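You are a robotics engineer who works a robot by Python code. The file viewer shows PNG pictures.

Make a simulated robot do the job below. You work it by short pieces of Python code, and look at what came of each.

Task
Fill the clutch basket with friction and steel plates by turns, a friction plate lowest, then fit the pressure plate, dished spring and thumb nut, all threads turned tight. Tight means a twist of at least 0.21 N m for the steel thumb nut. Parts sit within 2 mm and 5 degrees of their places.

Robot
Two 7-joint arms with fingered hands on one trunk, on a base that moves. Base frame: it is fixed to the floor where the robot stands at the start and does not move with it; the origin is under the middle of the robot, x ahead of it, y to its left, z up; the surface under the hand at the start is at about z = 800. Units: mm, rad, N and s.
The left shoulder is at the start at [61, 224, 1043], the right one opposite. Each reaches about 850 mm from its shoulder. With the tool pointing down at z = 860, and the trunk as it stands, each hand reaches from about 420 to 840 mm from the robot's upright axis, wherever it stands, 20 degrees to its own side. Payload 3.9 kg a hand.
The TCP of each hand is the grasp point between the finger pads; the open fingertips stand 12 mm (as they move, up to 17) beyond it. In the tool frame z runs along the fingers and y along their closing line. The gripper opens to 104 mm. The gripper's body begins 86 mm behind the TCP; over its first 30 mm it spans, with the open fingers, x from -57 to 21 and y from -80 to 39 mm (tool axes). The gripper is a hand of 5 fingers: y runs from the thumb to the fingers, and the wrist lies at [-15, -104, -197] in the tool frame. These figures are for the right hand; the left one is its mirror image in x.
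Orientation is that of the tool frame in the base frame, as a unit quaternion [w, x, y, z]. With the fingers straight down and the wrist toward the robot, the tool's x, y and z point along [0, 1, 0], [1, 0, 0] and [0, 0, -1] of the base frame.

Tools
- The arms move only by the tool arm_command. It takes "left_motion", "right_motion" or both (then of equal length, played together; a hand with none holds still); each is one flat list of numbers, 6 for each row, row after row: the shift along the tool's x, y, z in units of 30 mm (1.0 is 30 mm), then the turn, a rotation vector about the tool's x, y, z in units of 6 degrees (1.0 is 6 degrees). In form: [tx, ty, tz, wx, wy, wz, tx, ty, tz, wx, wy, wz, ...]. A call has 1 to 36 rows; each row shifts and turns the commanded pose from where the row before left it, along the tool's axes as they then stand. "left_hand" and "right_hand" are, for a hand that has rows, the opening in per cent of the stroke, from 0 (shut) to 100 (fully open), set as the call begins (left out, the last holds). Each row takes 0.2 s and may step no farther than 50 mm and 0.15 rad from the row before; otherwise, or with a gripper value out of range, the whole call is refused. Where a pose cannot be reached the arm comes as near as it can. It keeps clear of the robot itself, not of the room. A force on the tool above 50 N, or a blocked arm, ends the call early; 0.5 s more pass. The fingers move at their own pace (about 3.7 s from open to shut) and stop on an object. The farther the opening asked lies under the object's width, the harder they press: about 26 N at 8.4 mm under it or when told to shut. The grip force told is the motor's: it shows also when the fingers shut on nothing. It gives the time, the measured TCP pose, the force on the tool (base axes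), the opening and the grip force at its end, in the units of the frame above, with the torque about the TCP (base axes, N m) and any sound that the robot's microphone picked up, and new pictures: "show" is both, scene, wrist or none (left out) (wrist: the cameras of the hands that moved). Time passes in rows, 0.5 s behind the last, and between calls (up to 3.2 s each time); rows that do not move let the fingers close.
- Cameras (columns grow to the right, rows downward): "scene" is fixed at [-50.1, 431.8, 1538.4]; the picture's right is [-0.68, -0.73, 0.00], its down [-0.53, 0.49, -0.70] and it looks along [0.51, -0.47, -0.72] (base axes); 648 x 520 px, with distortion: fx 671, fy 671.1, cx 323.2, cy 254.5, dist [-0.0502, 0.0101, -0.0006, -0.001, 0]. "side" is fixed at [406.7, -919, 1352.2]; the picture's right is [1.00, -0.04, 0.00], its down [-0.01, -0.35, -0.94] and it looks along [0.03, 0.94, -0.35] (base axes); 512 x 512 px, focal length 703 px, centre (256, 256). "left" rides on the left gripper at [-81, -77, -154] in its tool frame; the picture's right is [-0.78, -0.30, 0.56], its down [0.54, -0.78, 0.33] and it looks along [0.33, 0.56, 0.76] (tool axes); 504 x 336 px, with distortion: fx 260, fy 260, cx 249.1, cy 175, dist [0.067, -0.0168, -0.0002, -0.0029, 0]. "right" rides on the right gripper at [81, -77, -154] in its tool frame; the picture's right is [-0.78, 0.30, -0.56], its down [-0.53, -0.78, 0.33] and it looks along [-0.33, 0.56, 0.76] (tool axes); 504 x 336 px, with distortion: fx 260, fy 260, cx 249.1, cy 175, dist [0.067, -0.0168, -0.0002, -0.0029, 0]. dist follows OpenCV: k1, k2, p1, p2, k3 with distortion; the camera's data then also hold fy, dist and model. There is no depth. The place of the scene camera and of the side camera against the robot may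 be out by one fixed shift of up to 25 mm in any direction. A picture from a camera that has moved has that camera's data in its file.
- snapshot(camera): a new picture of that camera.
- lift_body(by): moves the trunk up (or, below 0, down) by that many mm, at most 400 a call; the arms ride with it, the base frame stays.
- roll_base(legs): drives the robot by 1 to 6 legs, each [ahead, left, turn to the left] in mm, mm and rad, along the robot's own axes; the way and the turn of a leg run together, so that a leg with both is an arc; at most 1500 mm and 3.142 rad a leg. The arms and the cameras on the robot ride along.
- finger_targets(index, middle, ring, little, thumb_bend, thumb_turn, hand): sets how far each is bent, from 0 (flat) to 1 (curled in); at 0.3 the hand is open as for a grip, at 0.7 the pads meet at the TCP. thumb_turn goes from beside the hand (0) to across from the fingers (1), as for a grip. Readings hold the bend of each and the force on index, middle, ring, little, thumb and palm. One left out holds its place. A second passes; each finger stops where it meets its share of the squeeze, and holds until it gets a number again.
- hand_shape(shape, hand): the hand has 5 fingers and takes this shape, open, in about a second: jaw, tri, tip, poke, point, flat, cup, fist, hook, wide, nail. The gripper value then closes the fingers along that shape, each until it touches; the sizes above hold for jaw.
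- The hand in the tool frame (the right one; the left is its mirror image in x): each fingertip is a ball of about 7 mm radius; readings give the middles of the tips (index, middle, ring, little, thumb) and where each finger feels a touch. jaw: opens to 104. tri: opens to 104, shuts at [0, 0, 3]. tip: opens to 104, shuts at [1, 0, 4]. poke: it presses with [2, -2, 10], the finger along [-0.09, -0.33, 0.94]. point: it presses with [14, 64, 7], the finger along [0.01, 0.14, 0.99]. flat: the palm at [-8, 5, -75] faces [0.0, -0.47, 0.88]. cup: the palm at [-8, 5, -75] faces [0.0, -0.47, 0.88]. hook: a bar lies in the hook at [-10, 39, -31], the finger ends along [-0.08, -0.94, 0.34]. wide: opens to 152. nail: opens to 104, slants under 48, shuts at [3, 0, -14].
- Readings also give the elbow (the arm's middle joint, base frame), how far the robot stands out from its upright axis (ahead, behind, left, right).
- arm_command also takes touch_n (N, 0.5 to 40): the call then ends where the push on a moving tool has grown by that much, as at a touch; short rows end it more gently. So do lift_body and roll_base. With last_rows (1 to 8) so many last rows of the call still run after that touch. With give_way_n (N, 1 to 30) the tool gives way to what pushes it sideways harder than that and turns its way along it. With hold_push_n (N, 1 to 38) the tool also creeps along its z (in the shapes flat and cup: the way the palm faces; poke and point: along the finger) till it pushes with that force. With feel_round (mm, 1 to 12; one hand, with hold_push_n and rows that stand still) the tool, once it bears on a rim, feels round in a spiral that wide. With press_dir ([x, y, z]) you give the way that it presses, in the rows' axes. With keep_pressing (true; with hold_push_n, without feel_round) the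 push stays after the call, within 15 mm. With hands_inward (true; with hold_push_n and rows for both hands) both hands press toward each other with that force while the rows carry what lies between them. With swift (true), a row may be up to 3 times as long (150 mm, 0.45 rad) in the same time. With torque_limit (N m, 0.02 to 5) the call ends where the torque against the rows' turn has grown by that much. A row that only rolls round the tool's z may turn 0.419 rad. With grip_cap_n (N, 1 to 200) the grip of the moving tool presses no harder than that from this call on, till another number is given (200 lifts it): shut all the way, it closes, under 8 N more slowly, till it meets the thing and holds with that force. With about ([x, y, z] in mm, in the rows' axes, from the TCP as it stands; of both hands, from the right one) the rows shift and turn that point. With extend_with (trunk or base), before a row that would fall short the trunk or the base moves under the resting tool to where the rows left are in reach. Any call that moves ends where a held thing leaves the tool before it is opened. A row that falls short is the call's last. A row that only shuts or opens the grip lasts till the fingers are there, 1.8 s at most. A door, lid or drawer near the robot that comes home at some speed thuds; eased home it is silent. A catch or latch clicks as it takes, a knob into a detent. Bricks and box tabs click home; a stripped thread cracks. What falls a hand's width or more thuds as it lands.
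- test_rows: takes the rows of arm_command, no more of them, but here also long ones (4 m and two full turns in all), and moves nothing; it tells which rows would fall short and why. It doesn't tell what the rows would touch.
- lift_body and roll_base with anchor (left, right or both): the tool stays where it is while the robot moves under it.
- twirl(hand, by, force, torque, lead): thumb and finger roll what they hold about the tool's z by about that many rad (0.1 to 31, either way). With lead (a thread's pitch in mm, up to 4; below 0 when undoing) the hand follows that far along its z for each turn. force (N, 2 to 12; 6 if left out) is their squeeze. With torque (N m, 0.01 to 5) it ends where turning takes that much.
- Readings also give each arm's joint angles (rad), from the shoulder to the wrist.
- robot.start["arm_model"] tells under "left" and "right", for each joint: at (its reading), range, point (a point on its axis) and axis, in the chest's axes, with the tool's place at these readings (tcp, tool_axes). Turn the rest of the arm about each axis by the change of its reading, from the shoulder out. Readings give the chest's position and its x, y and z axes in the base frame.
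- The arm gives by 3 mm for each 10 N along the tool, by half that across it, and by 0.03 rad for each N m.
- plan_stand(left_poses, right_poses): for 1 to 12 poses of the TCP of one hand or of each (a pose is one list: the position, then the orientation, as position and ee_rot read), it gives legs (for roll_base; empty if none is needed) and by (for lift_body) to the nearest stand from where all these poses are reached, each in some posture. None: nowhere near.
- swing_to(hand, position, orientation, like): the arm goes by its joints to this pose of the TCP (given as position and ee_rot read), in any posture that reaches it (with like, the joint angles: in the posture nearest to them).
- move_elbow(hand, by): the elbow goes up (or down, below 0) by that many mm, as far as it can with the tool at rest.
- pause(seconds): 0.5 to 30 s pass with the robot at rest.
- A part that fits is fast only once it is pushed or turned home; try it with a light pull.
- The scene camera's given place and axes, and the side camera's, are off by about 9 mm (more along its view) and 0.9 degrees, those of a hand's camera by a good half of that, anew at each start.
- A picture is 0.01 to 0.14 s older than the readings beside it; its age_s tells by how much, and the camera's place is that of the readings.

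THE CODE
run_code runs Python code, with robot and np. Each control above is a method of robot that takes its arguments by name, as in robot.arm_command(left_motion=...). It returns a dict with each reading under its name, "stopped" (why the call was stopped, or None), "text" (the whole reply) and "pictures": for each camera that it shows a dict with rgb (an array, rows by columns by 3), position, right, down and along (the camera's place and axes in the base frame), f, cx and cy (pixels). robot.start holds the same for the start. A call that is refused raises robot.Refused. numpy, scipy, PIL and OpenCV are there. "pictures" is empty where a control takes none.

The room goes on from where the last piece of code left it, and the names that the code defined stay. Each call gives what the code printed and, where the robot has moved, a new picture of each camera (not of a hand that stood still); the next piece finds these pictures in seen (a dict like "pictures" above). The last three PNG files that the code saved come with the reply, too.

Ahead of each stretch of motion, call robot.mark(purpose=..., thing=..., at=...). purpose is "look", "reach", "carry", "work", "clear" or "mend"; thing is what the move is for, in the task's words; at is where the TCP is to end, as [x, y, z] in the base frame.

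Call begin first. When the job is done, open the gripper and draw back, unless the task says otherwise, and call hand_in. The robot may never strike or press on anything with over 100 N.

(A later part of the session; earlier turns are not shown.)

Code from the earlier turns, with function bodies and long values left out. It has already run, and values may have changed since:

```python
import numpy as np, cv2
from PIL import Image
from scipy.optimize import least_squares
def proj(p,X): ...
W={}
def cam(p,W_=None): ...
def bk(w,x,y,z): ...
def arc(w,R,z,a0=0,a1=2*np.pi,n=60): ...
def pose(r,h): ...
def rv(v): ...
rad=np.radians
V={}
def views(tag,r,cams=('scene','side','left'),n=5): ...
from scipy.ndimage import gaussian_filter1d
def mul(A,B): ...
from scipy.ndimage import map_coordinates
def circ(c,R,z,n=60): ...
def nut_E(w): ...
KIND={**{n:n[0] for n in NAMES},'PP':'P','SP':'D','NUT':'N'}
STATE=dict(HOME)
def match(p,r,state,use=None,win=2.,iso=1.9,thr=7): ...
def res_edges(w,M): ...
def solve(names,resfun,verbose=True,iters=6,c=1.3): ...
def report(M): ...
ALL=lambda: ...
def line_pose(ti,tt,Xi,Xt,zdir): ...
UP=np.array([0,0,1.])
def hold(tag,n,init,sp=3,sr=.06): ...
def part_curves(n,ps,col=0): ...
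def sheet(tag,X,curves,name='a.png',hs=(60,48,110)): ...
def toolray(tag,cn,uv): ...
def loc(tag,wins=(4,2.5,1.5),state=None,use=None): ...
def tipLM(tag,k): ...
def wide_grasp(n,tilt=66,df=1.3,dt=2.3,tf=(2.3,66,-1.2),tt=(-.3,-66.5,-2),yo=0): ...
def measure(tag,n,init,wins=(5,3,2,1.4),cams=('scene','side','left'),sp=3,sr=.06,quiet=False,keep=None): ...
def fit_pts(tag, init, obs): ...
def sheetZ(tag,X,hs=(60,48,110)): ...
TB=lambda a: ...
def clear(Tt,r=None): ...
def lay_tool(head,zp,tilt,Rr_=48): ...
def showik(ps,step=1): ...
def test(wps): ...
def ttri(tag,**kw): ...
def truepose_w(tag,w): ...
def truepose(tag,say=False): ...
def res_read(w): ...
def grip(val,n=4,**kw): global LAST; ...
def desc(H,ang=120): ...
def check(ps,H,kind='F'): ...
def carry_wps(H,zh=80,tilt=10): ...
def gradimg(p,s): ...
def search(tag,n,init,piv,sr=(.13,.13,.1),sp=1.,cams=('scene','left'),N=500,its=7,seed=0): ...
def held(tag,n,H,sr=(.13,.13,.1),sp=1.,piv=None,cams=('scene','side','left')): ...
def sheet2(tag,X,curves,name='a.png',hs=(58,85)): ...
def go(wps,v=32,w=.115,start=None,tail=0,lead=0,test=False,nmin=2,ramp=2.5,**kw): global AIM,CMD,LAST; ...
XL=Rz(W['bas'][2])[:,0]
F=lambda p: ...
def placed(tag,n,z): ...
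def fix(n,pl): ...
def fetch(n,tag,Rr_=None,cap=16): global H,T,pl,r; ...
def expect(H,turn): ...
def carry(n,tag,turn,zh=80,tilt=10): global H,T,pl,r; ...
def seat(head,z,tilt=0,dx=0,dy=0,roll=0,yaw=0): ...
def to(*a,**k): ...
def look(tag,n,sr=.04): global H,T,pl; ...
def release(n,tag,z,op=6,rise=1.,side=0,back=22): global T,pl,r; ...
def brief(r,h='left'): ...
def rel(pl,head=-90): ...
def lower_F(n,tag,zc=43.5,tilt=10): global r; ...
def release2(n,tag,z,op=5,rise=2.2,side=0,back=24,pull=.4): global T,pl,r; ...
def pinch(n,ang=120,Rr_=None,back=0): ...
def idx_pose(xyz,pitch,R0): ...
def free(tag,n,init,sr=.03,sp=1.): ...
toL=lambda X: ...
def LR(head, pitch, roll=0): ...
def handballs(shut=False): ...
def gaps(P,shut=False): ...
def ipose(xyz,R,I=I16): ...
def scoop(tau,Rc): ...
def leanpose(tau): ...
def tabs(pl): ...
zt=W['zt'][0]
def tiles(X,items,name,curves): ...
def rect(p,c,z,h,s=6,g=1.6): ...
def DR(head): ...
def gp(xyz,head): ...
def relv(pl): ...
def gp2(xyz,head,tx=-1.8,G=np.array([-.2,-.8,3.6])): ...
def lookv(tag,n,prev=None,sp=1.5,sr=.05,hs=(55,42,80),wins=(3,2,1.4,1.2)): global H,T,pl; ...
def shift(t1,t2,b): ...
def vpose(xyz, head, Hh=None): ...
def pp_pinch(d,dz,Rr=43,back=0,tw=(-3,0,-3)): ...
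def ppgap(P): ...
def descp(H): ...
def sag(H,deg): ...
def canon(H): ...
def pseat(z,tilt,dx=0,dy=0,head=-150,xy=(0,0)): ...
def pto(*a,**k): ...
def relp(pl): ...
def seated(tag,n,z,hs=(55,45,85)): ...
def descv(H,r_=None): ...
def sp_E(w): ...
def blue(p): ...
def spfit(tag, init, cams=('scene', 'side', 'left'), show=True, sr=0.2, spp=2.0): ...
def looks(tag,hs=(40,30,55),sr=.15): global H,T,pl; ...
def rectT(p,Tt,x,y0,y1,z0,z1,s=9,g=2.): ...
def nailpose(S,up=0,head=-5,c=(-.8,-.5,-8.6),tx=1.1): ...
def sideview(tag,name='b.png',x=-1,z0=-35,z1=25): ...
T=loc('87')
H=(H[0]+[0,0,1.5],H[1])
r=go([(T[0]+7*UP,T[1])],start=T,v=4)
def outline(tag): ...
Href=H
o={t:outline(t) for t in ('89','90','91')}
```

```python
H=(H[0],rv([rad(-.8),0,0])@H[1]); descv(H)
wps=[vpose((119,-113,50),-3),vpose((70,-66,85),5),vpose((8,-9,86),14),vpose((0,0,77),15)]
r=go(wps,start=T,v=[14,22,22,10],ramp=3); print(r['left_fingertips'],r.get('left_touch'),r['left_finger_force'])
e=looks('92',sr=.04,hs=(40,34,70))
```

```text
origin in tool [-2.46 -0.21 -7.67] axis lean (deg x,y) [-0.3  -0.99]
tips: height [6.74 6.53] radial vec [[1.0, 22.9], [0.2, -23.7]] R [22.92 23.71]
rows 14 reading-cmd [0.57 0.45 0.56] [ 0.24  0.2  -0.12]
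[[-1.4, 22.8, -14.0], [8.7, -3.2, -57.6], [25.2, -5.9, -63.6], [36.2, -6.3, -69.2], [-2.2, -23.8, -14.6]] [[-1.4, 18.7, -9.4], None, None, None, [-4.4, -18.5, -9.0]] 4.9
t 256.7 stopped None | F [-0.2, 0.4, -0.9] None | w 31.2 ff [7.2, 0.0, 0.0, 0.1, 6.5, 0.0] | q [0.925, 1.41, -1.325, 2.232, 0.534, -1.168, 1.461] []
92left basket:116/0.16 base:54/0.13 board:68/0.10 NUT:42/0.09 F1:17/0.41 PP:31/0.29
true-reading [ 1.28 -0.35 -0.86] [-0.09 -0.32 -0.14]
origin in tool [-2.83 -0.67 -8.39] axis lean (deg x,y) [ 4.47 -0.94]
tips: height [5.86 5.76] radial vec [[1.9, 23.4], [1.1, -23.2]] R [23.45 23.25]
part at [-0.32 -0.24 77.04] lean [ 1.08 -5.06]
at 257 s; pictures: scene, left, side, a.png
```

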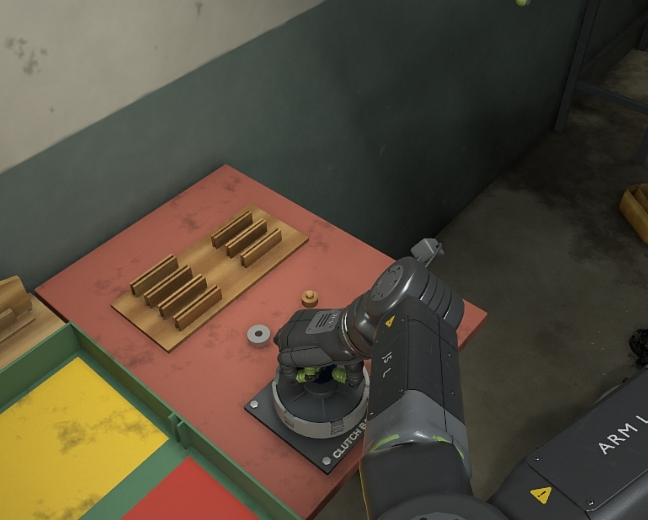

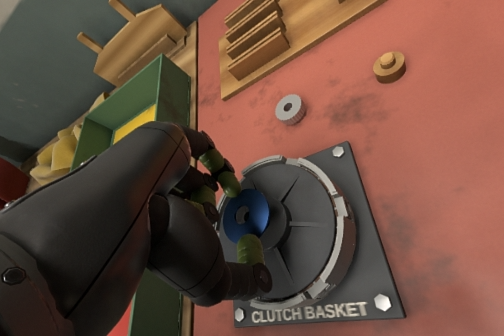

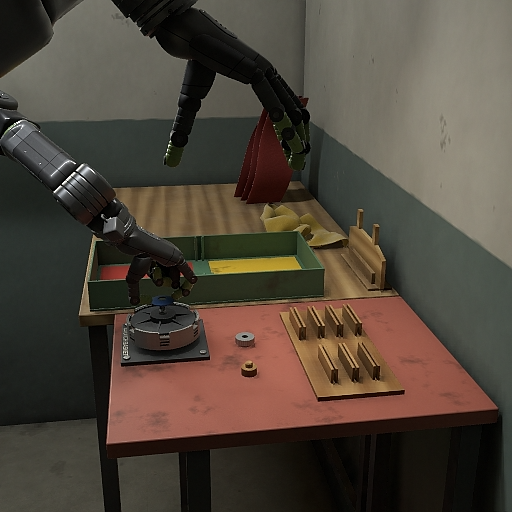

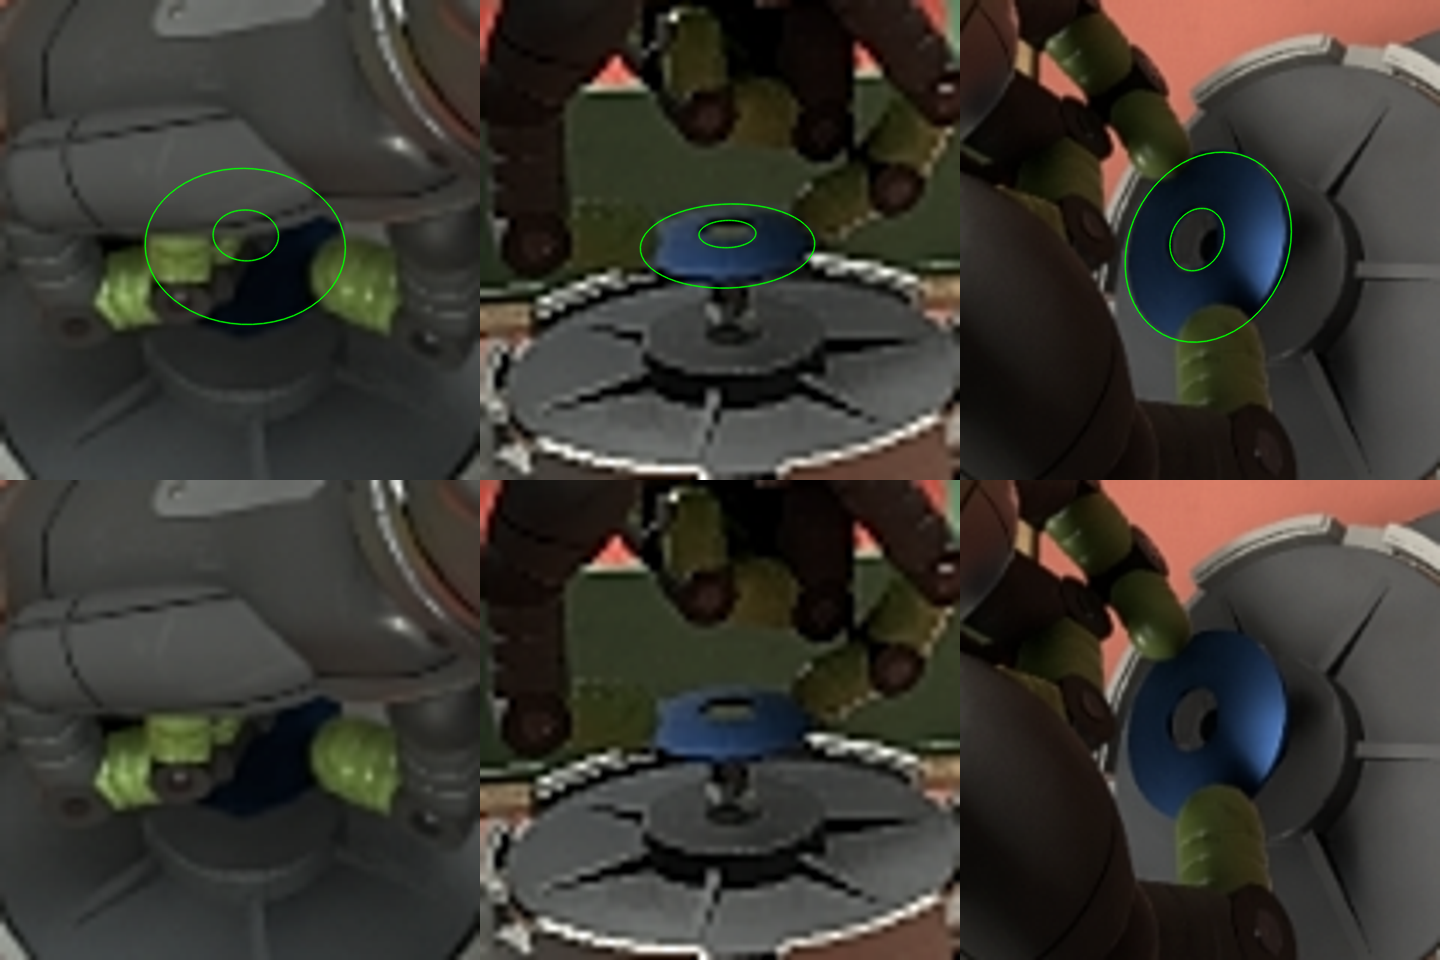

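```python
H=(np.array([-2.47,-.2,-7.66]),Href[1]); pl=mul(T,H); relv(pl); print('hole',shift('91','92',(230,203,256,230)))
r=go([vpose((0,0,74.5),15),vpose((0,0,60),15),vpose((0,0,56.6),15)],start=T,v=[2,4.5,2.5],w=.03,touch_n=3); brief(r); print(r['left_fingertips'],r.get('left_touch'),r['left_finger_force'])
views('93',r); T=loc('93',state=STATE|{'SP':lambda w:mul(pose(r,'left'),H)},use=list(STATE)+['board','base','basket']); pl=mul(T,H); relv(pl)
sheet('93',pl[0],part_curves('SP',pl),hs=(40,34,70))
```

```text
part at [ 0.05  0.24 76.33] lean [ 0.7  -0.22]
hole (array([0.  , 0.38]), 0.67)
rows 9 reading-cmd [ 1.36 -0.04  1.5 ] [-0.15 -0.26 -0.11]
t 258.7 stopped None | F [-1.4, 0.5, -0.1] None | w 30.5 ff [6.3, 0.0, 0.1, 0.1, 8.0, 0.0] | q [0.88, 1.395, -1.344, 2.208, 0.459, -1.131, 1.518] []
[[-1.0, 22.3, -14.0], [8.7, -3.2, -57.6], [24.6, -5.7, -64.0], [36.2, -6.3, -69.2], [-1.8, -25.4, -14.3]] [[-0.2, 17.1, -9.3], None, None, None, [-4.4, -20.2, -7.8]] 5.1
93left basket:111/0.17 base:52/0.16 board:63/0.09 NUT:42/0.15 F1:18/0.43 PP:23/0.29
true-reading [0.93 0.32 0.11] [-0.08 -0.11 -0.01]
part at [ 0.39  0.14 58.53] lean [-0.21  0.4 ]
at 259 s; pictures: scene, left, side, a.png
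```

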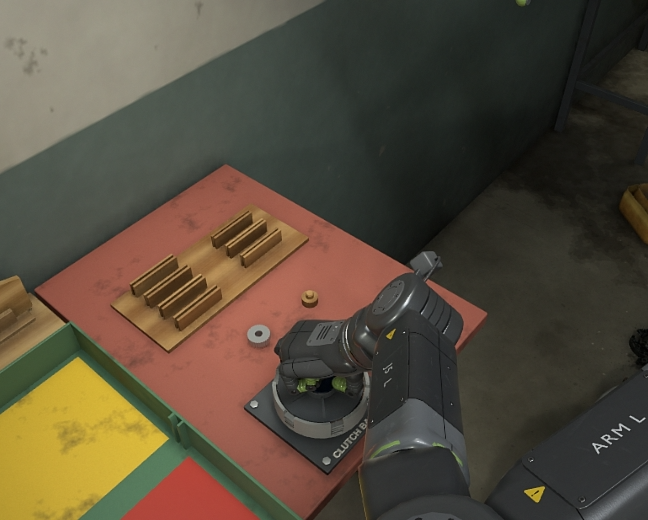

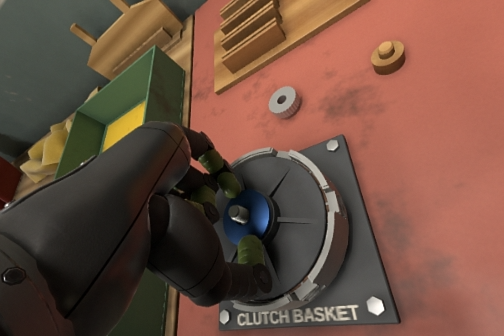

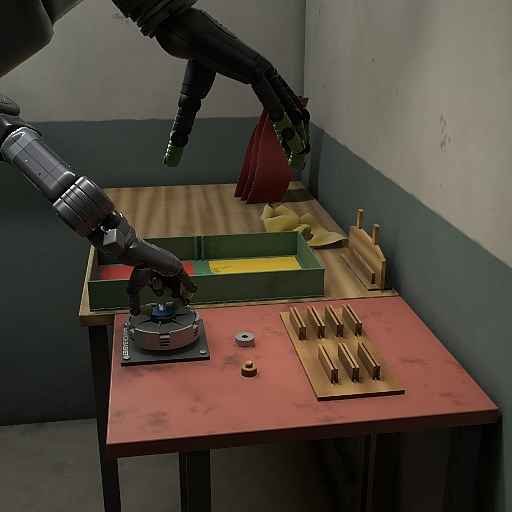

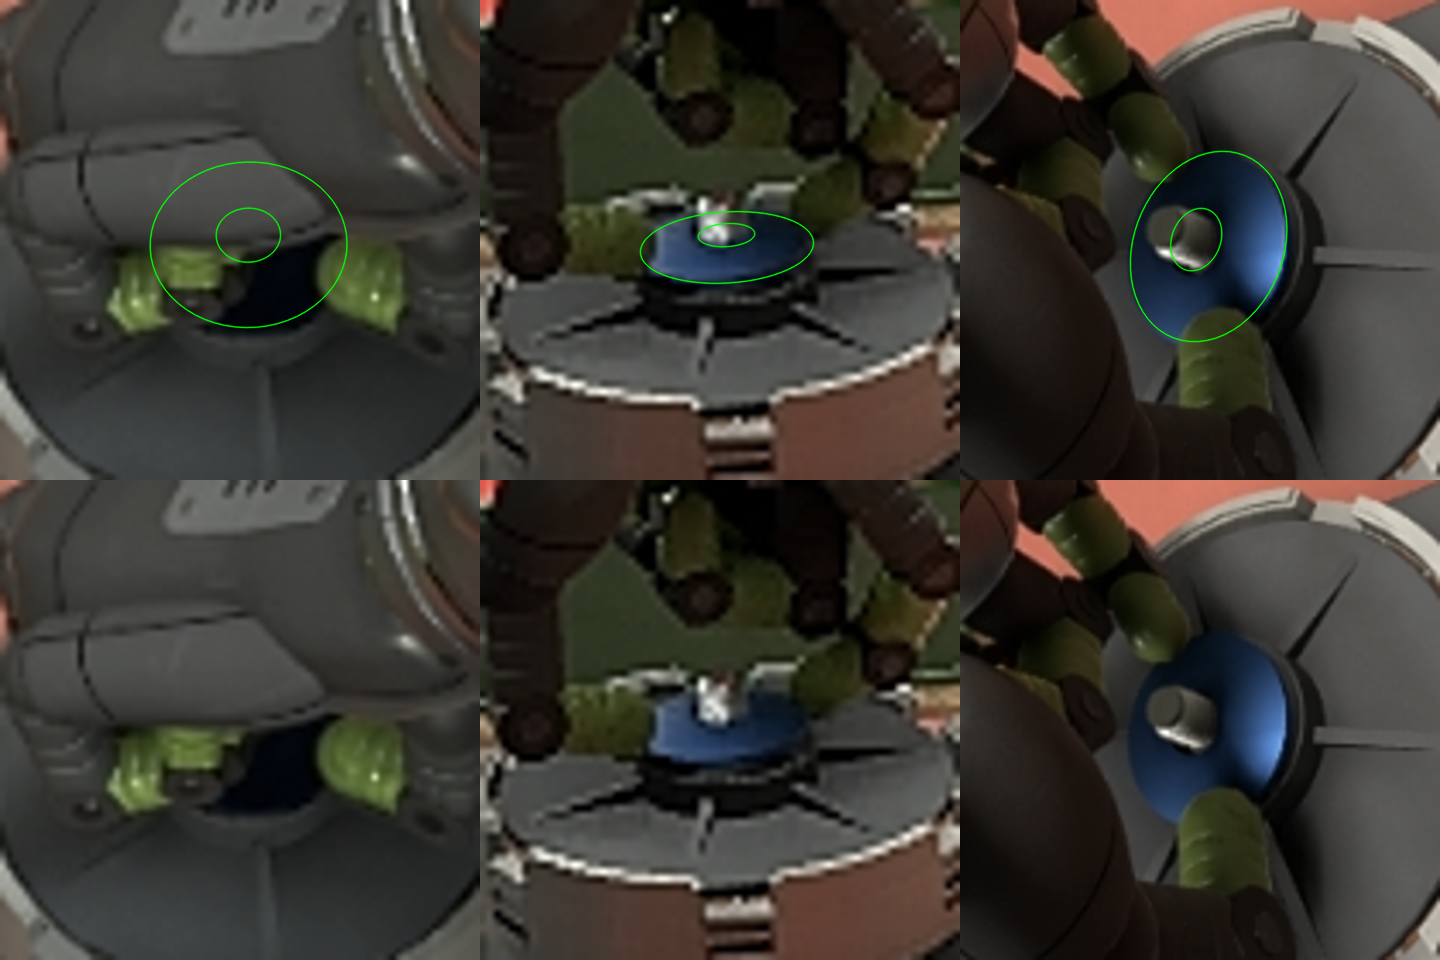

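```python
out=(T[0]+42*UP+10*XL,T[1])
robot.mark(purpose='clear',thing='dished spring',at=F(out[0]))
r=go([(T[0]-1.2*UP-.5*XL,T[1]),(T[0]+24*UP,T[1]),out],start=T,v=[.5,12,14],left_hand=44,ramp=2); brief(r); views('94',r,n=8)
T,pl=seated('94','SP',54.6,hs=(40,34,60))
```

```text
rows 9 reading-cmd [-0.34 -0.91  2.46] [-0.15 -0.26 -0.11]
t 261.7 stopped None | F [0.9, -0.5, 0.7] None | w 44.4 ff [0.1, 0.0, 0.0, 0.0, 0.1, 0.0] | q [0.953, 1.421, -1.272, 2.239, 0.597, -1.192, 1.428] []
94left basket:113/0.12 base:30/0.11 board:82/0.07 NUT:42/0.08 F1:18/0.40 PP:39/0.38
true-reading [ 1.36  1.46 -1.57] [-0.06 -0.06  0.  ]
h94SP [-0.0886, 0.066, 1.6802, 0.0066, -0.0097, -0.0] +- [0.1893, 0.2554, 0.2492, 0.0205, 0.0193, 0.03]
scene SP:13/0.10
side SP:11/0.06
94left basket:114/0.12 base:30/0.12 board:83/0.07 NUT:42/0.09 F1:18/0.41 PP:28/0.23 SP:5/0.11
part at [-0.08  0.08 56.28] lean [-0.6  -0.31]
at 262 s; pictures: scene, left, side, a.png
```

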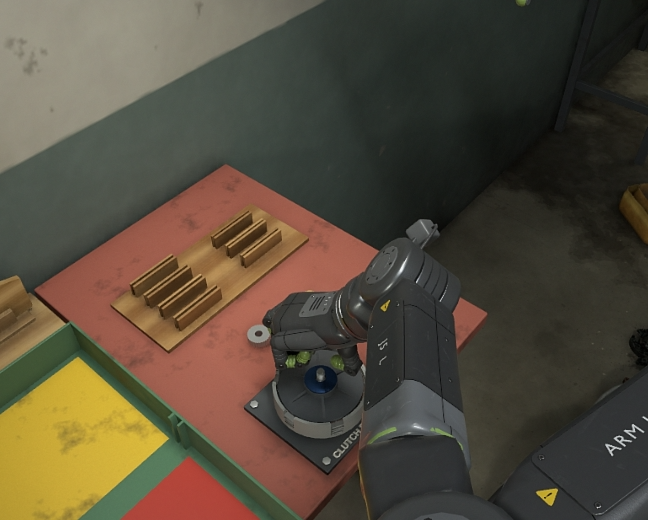

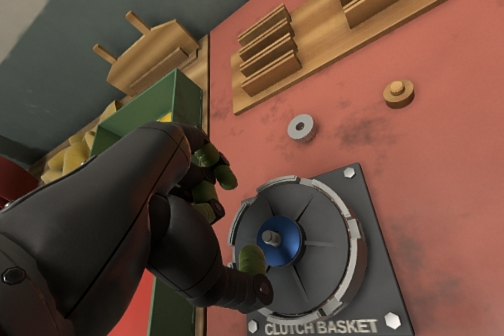

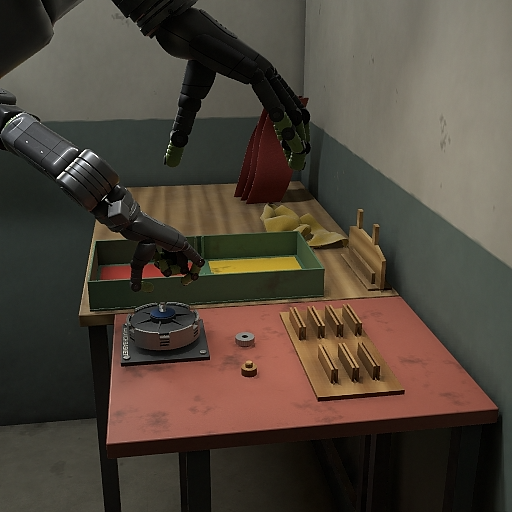

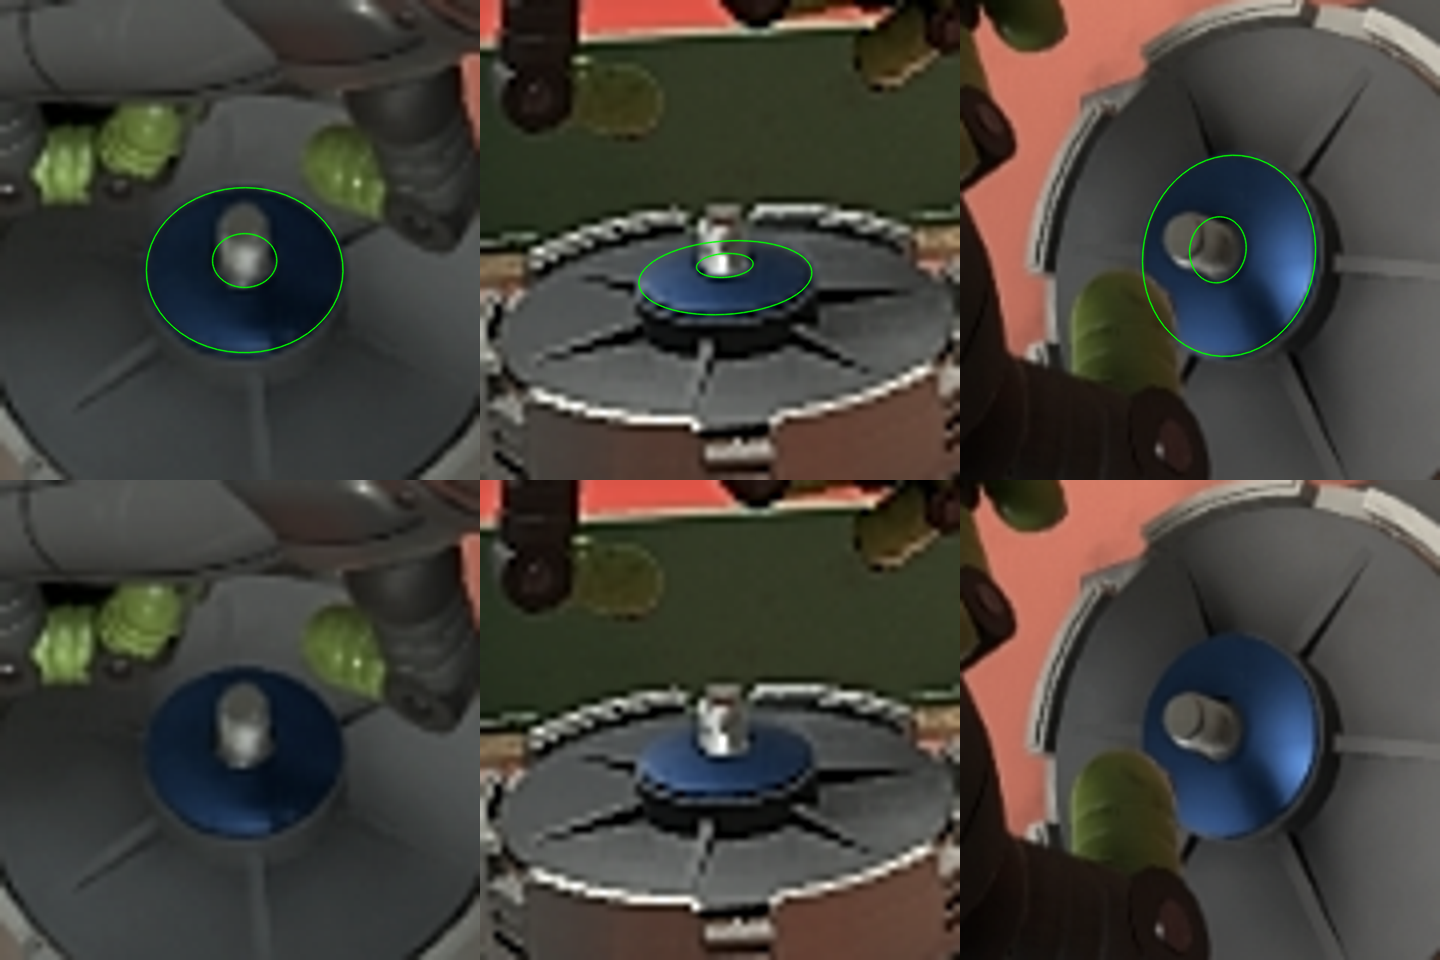

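```python
SPF=pl
def circfit(views_,c0,R0,z0,win=1.6,arc_=None):
    a=np.linspace(0,2*np.pi,48,endpoint=False); U=np.c_[np.cos(a),np.sin(a),0*a]; x=np.r_[c0[:2],zt+z0,R0]
    for it in range(3):
        obs=[]
        for p in views_:
            q=cam(p); uv=proj(q,x[:3]+x[3]*U); t=np.roll(uv,-1,0)-np.roll(uv,1,0); n=np.c_[t[:,1],-t[:,0]]/np.linalg.norm(t,axis=1)[:,None]
            s=np.arange(-win,win+.01,.1); Uv=uv[:,None]+n[:,None]*s[None,:,None]; pr=np.stack([map_coordinates(p['f32'][...,k],[Uv[...,1],Uv[...,0]],order=3) for k in range(3)],-1)
            g=np.linalg.norm(gaussian_filter1d(pr,3,axis=1,order=1),axis=2); j=g.argmax(1); ok=(j>4)&(j<len(s)-5)&(g.max(1)>1); obs.append((q,uv+n*s[j][:,None],n,ok))
        f=lambda x:np.concatenate([((proj(q,x[:3]+x[3]*U)-m)*n).sum(1)[ok] for q,m,n,ok in obs])
        s_=least_squares(f,x,loss='cauchy',f_scale=.25); x=s_.x
    print(toL(x[:3]),'R',round(x[3],2),len(s_.fun),np.median(np.abs(s_.fun)).round(2)); return x
vs=[V['94']['scene'],V['94']['side'],V['94']['left'],V['93']['left'],V['92']['left']]
x1=circfit(vs,W['peg'],12,11.3); x2=circfit(vs,W['peg'],4.5,19.8)
tiles(np.r_[W['peg'][:2],zt+10],[(V['94']['scene'],14,1.4),(V['94']['side'],14,1.8),(V['93']['left'],24,1.3),(V['94']['left'],22,1.3)],'a.png',[(circ(x1,x1[3],x1[2]),0),(circ(x1,x1[3],zt),1),(circ(x2,x2[3],x2[2]),2)])
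tiles(bk(W,0,0,57),[(V['94']['scene'],22,2.5),(V['94']['side'],19,2),(V['94']['left'],32,2),(V['74']['side'],19,2)],'b.png',[(arc(W,19.94,56.3),0),(arc(W,20.5,53.7),1)])
```

```text
[ 125.   -119.94   11.23] R 12.03 214 0.11
[ 124.96 -119.93   19.36] R 4.58 218 0.1
at 262 s; pictures: a.png, b.png
```

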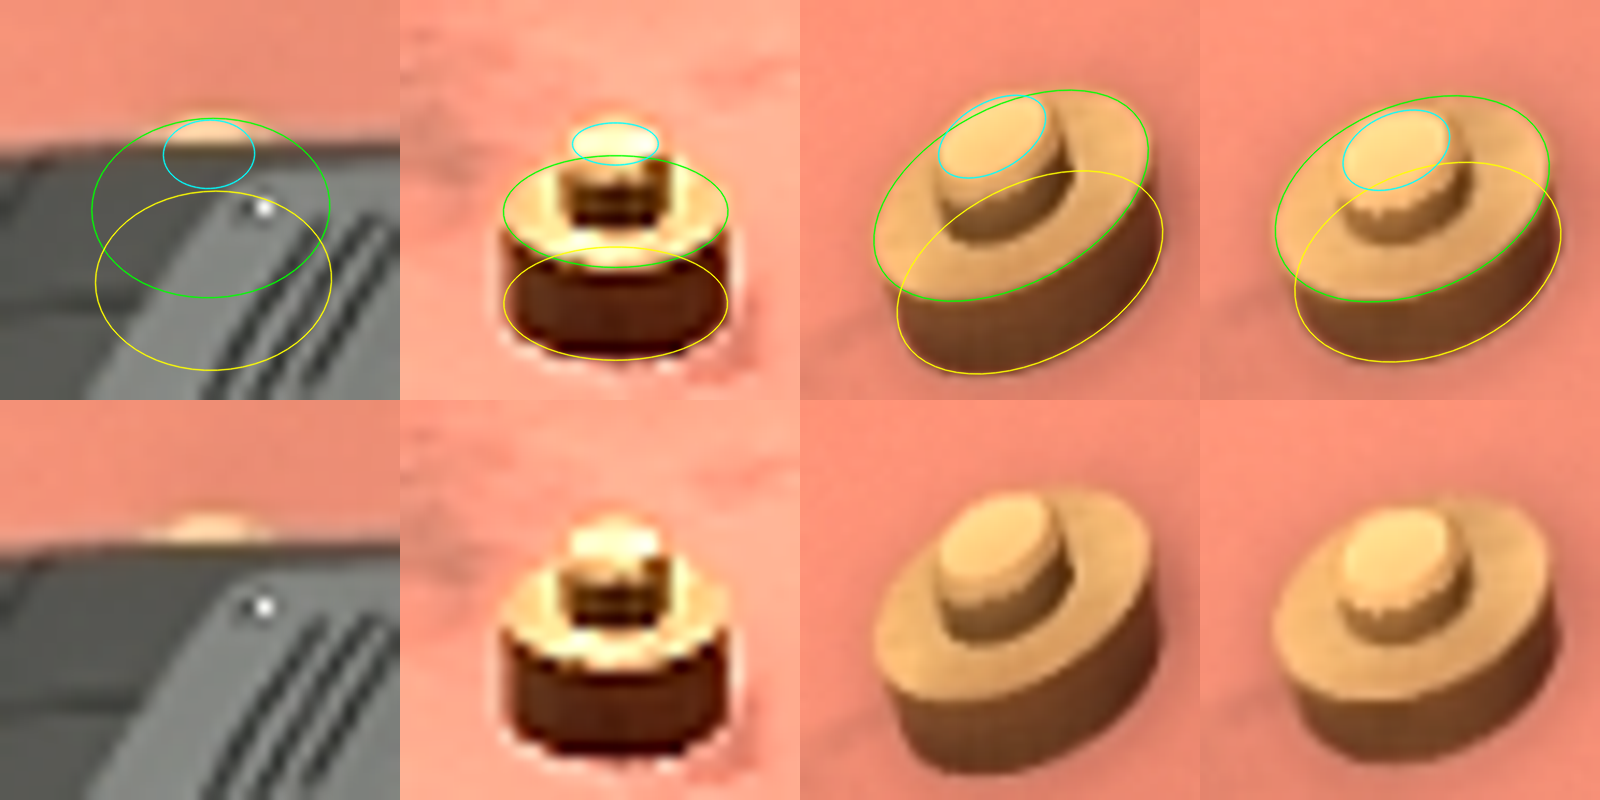

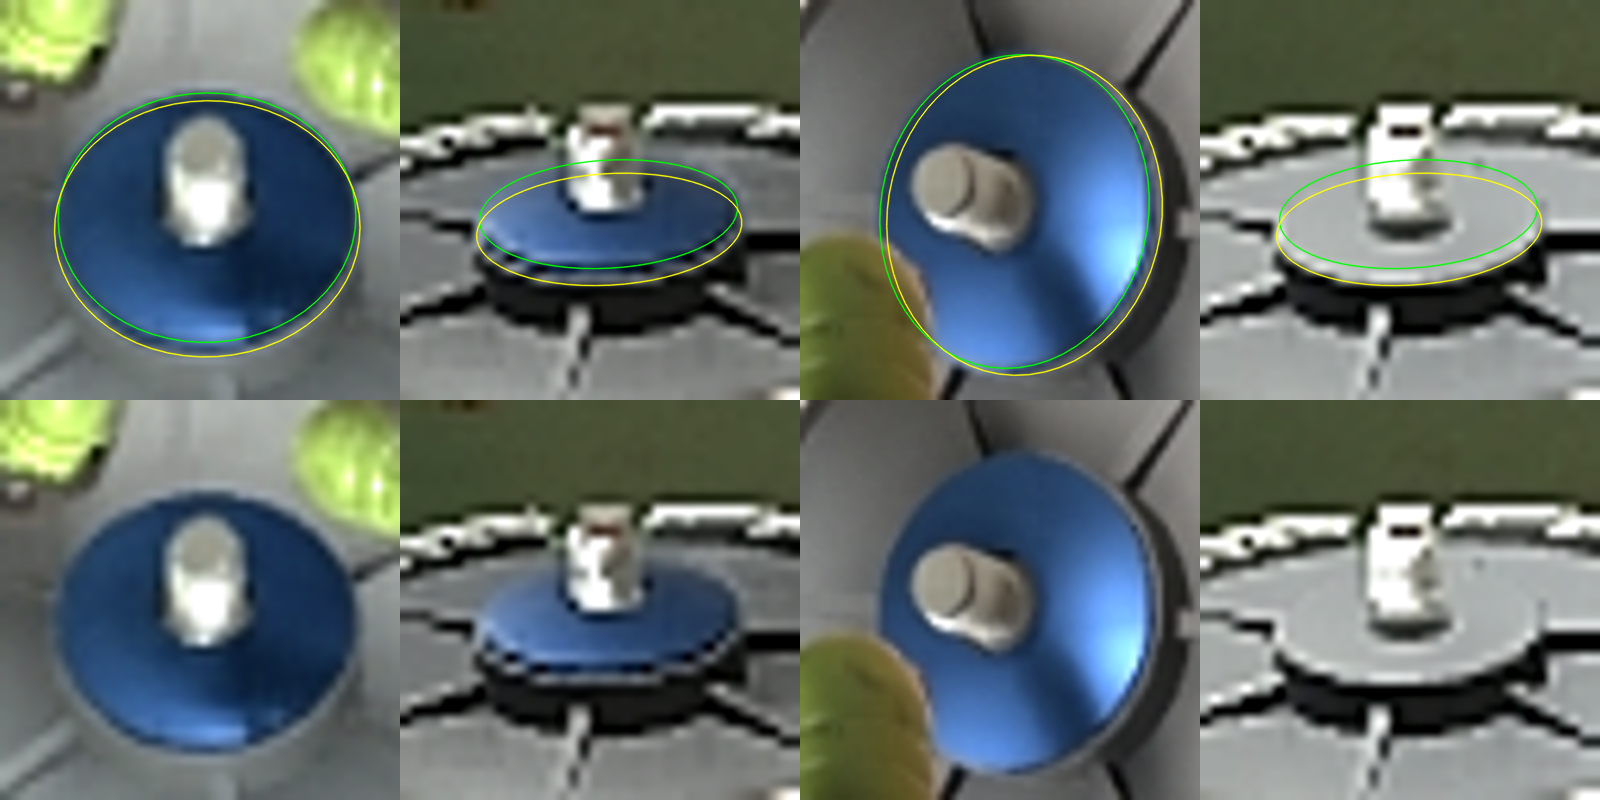

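```python
fix('SP',SPF)
print(W['nut'],W['nutd'],KIND)
NP=STATE['NUT'](W); print(NP[0],toL(NP[0]))
sheet('94',NP[0]+6*UP,part_curves('NUT',NP),hs=(35,35,50))
Image.fromarray(np.hstack([cv2.resize(V['94']['scene']['rgb'].astype(np.uint8),(648,520)),cv2.resize(V['94']['side']['rgb'].astype(np.uint8),(520,520))])).save('b.png')
Image.fromarray(cv2.resize(V['94']['left']['rgb'].astype(np.uint8),(1008,672))).save('c.png')
```

```text
[433.11 131.9   13.18] [15.69  5.03] {'F1': 'F', 'F2': 'F', 'F3': 'F', 'F4': 'F', 'S1': 'S', 'S2': 'S', 'S3': 'S', 'PP': 'P', 'SP': 'D', 'NUT': 'N'}
[433.11 131.9  799.43] [132.67 -22.67   0.  ]
at 262 s; pictures: a.png, b.png, c.png
```

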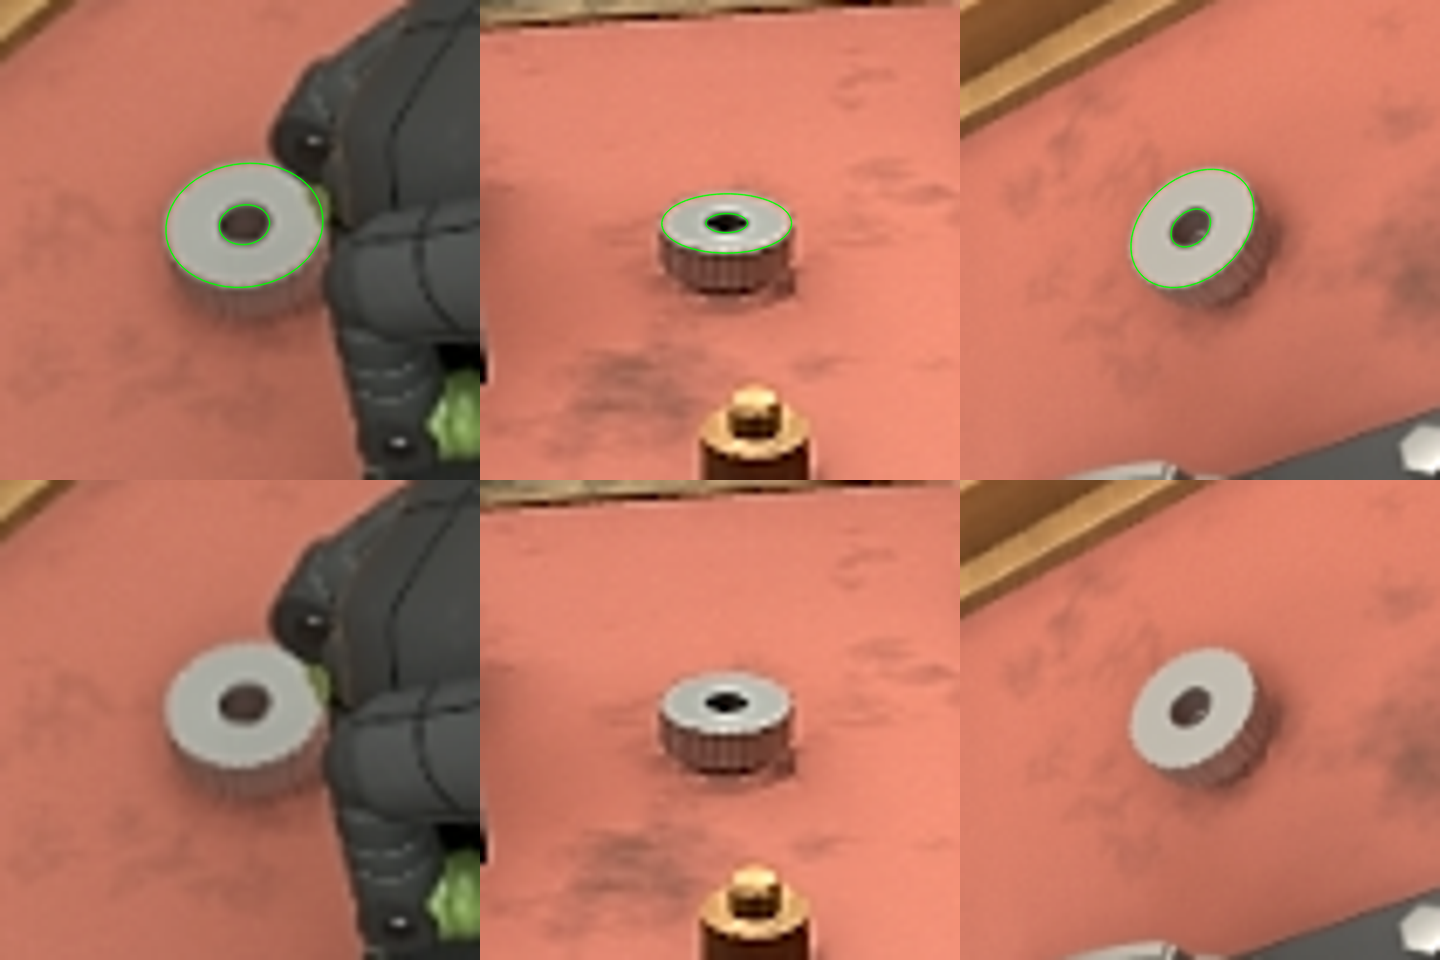

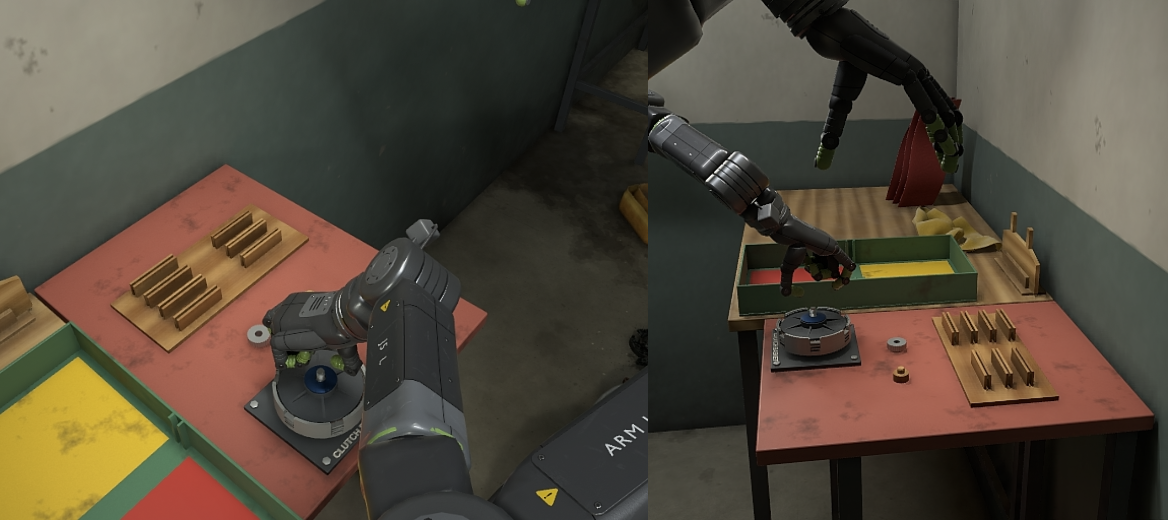

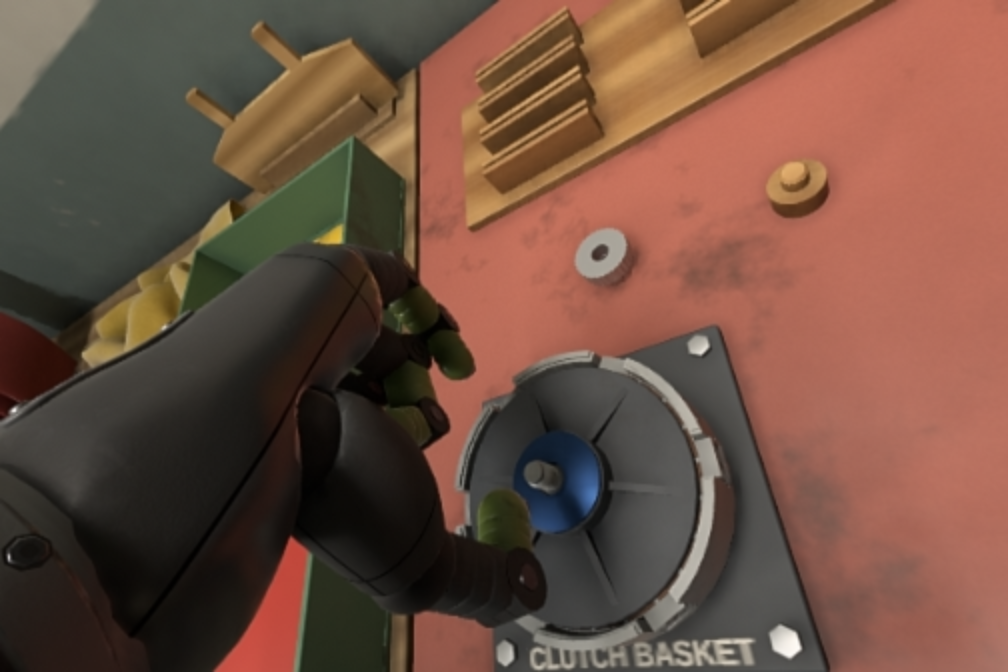

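```python
nt=toL(NP[0])[:2]
GN=np.array([-1.5,-.6,3.5])
print(toL(T[0]))
w1=gp2([nt[0]-35,nt[1]+6,92],12,0,GN); w2=gp2([nt[0],nt[1],60],10,0,GN); w3=gp2([nt[0],nt[1],26],10,0,GN); w4=gp2([nt[0],nt[1],9],10,0,GN)
ps=go([w1,w2,w3,w4],start=T,test=True); showik(ps,2)
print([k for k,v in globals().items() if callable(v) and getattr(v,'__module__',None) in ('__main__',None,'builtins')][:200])
```

```text
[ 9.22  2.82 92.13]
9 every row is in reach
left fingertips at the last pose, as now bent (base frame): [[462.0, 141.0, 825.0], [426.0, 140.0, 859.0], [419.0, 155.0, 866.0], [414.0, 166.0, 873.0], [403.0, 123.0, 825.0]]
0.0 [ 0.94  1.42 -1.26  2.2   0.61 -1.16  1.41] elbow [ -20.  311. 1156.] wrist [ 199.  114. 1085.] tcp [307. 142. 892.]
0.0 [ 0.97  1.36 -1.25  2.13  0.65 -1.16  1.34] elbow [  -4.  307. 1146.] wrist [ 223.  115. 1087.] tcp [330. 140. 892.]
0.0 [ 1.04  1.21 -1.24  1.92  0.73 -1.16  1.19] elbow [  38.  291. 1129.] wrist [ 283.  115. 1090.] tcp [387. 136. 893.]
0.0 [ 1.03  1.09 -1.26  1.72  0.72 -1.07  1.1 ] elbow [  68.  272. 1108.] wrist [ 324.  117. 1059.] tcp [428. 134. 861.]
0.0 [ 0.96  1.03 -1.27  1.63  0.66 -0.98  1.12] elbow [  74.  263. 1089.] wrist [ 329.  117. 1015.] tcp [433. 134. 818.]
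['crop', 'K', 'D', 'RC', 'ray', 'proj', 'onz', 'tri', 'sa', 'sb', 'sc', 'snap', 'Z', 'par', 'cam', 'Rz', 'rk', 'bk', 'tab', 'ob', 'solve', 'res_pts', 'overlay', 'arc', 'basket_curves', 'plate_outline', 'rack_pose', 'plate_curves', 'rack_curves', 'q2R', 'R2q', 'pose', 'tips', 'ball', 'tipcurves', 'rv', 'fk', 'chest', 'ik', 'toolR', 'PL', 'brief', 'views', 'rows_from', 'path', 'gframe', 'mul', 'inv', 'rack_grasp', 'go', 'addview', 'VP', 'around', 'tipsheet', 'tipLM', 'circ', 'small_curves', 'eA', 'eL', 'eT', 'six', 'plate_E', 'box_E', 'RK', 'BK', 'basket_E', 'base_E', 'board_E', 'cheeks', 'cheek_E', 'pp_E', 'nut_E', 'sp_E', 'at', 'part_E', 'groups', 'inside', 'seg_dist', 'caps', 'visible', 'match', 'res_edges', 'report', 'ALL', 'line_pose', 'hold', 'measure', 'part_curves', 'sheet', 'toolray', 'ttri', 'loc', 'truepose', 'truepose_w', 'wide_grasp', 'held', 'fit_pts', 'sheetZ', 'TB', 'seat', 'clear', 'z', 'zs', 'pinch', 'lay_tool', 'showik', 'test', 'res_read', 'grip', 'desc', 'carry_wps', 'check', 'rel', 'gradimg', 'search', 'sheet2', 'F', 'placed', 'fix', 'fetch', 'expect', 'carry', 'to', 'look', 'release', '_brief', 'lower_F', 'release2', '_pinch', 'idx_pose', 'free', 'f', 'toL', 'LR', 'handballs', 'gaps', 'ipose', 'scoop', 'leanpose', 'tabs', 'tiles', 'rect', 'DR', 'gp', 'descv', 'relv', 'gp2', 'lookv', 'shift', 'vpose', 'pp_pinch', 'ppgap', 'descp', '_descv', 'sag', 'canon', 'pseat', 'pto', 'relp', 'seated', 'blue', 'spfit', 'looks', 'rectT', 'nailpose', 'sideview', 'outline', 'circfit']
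at 262 s; pictures: scene, side
```

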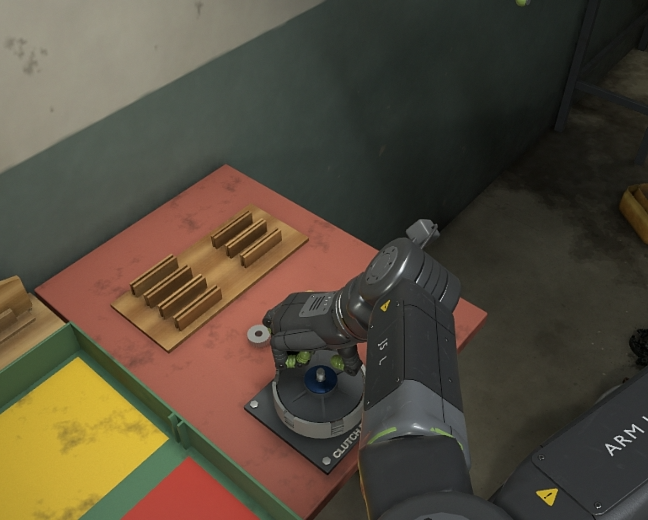

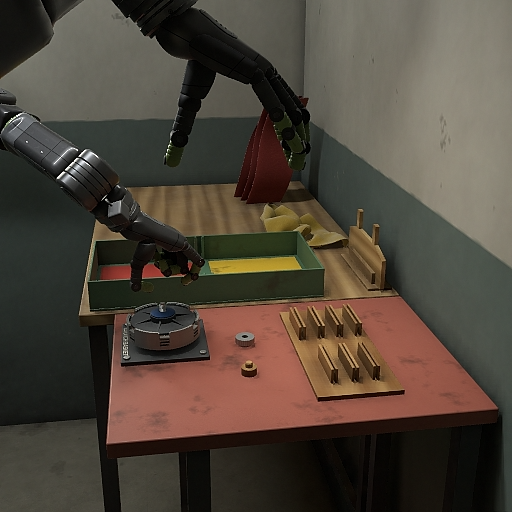

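```python
robot.mark(purpose='reach',thing='thumb nut',at=w4[0].round(1).tolist())
LAST=robot.hand_shape(shape='tip',hand='left'); brief(LAST); print(LAST['left_fingertips'])
w1=gp2([nt[0]-20,nt[1]+4,92],12,0,GN)
r=go([w1,w2,w3],v=[20,20,16],start=T,left_hand=43,tail=1); brief(r); print(r['left_fingertips'])
views('95',r); T=loc('95'); clear(T)
pl=measure('95','NUT',NP,keep={k:W[k] for k in ('vp_95left','vr_95left')},wins=(2.5,1.6,1.2),sp=1.,sr=.005); relv(pl); T=truepose('95',True); clear(T)
sheet('95',NP[0]+14*UP,part_curves('NUT',pl),hs=(45,45,60))
```

```text
t 262.6 stopped None | F [0.2, -0.2, -0.9] None | w 92.2 ff [0.1, 0.0, 0.0, 0.0, 0.1, 0.1] | q [0.953, 1.421, -1.272, 2.241, 0.595, -1.192, 1.428] []
[[-0.2, 57.0, 3.3], [9.3, -3.8, -48.0], [25.3, -7.2, -55.1], [37.7, -8.1, -61.8], [-0.9, -58.2, 1.6]]
rows 13 reading-cmd [0.61 0.35 0.39] [-0.   -0.03  0.04]
t 265.5 stopped None | F [-0.1, -0.1, -0.1] None | w 45.1 ff [0.0, 0.0, 0.0, 0.0, 0.0, 0.0] | q [1.035, 1.056, -1.339, 1.686, 0.663, -1.018, 1.166] []
[[0.2, 28.5, 3.7], [9.3, -3.8, -48.0], [25.3, -7.2, -55.1], [37.7, -8.1, -61.8], [0.6, -31.5, 2.9]]
95left base:44/0.15 board:66/0.08 NUT:42/0.14
true-reading [ 1.91 -0.38  1.39] [-0.    0.1  -0.05]
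tips x,y,z,R in basket frame
 [[162.14 -16.12  25.81 162.94]
 [129.06 -13.04  77.73 129.72]
 [122.96   2.09  84.93 122.98]
 [119.94  14.11  91.7  120.77]
 [103.01 -26.23  26.93 106.3 ]]
h95NUT [0.0009, -0.0806, 0.0198, 0.0023, -0.0016, -0.0] +- [0.0993, 0.1145, 0.104, 0.0042, 0.0044, 0.005]
scene NUT:34/0.08
side NUT:42/0.10
95left base:44/0.15 board:66/0.08 NUT:42/0.13
part at [132.66 -22.75   0.02] lean [-0.11 -0.12]
true-reading [ 1.9  -0.41  1.3 ] [-0.01  0.04 -0.06]
tips x,y,z,R in basket frame
 [[162.13 -16.15  25.75 162.93]
 [129.   -13.05  77.63 129.66]
 [122.89   2.08  84.82 122.9 ]
 [119.87  14.1   91.59 120.69]
 [102.99 -26.25  26.81 106.28]]
at 266 s; pictures: scene, left, side, a.png
```

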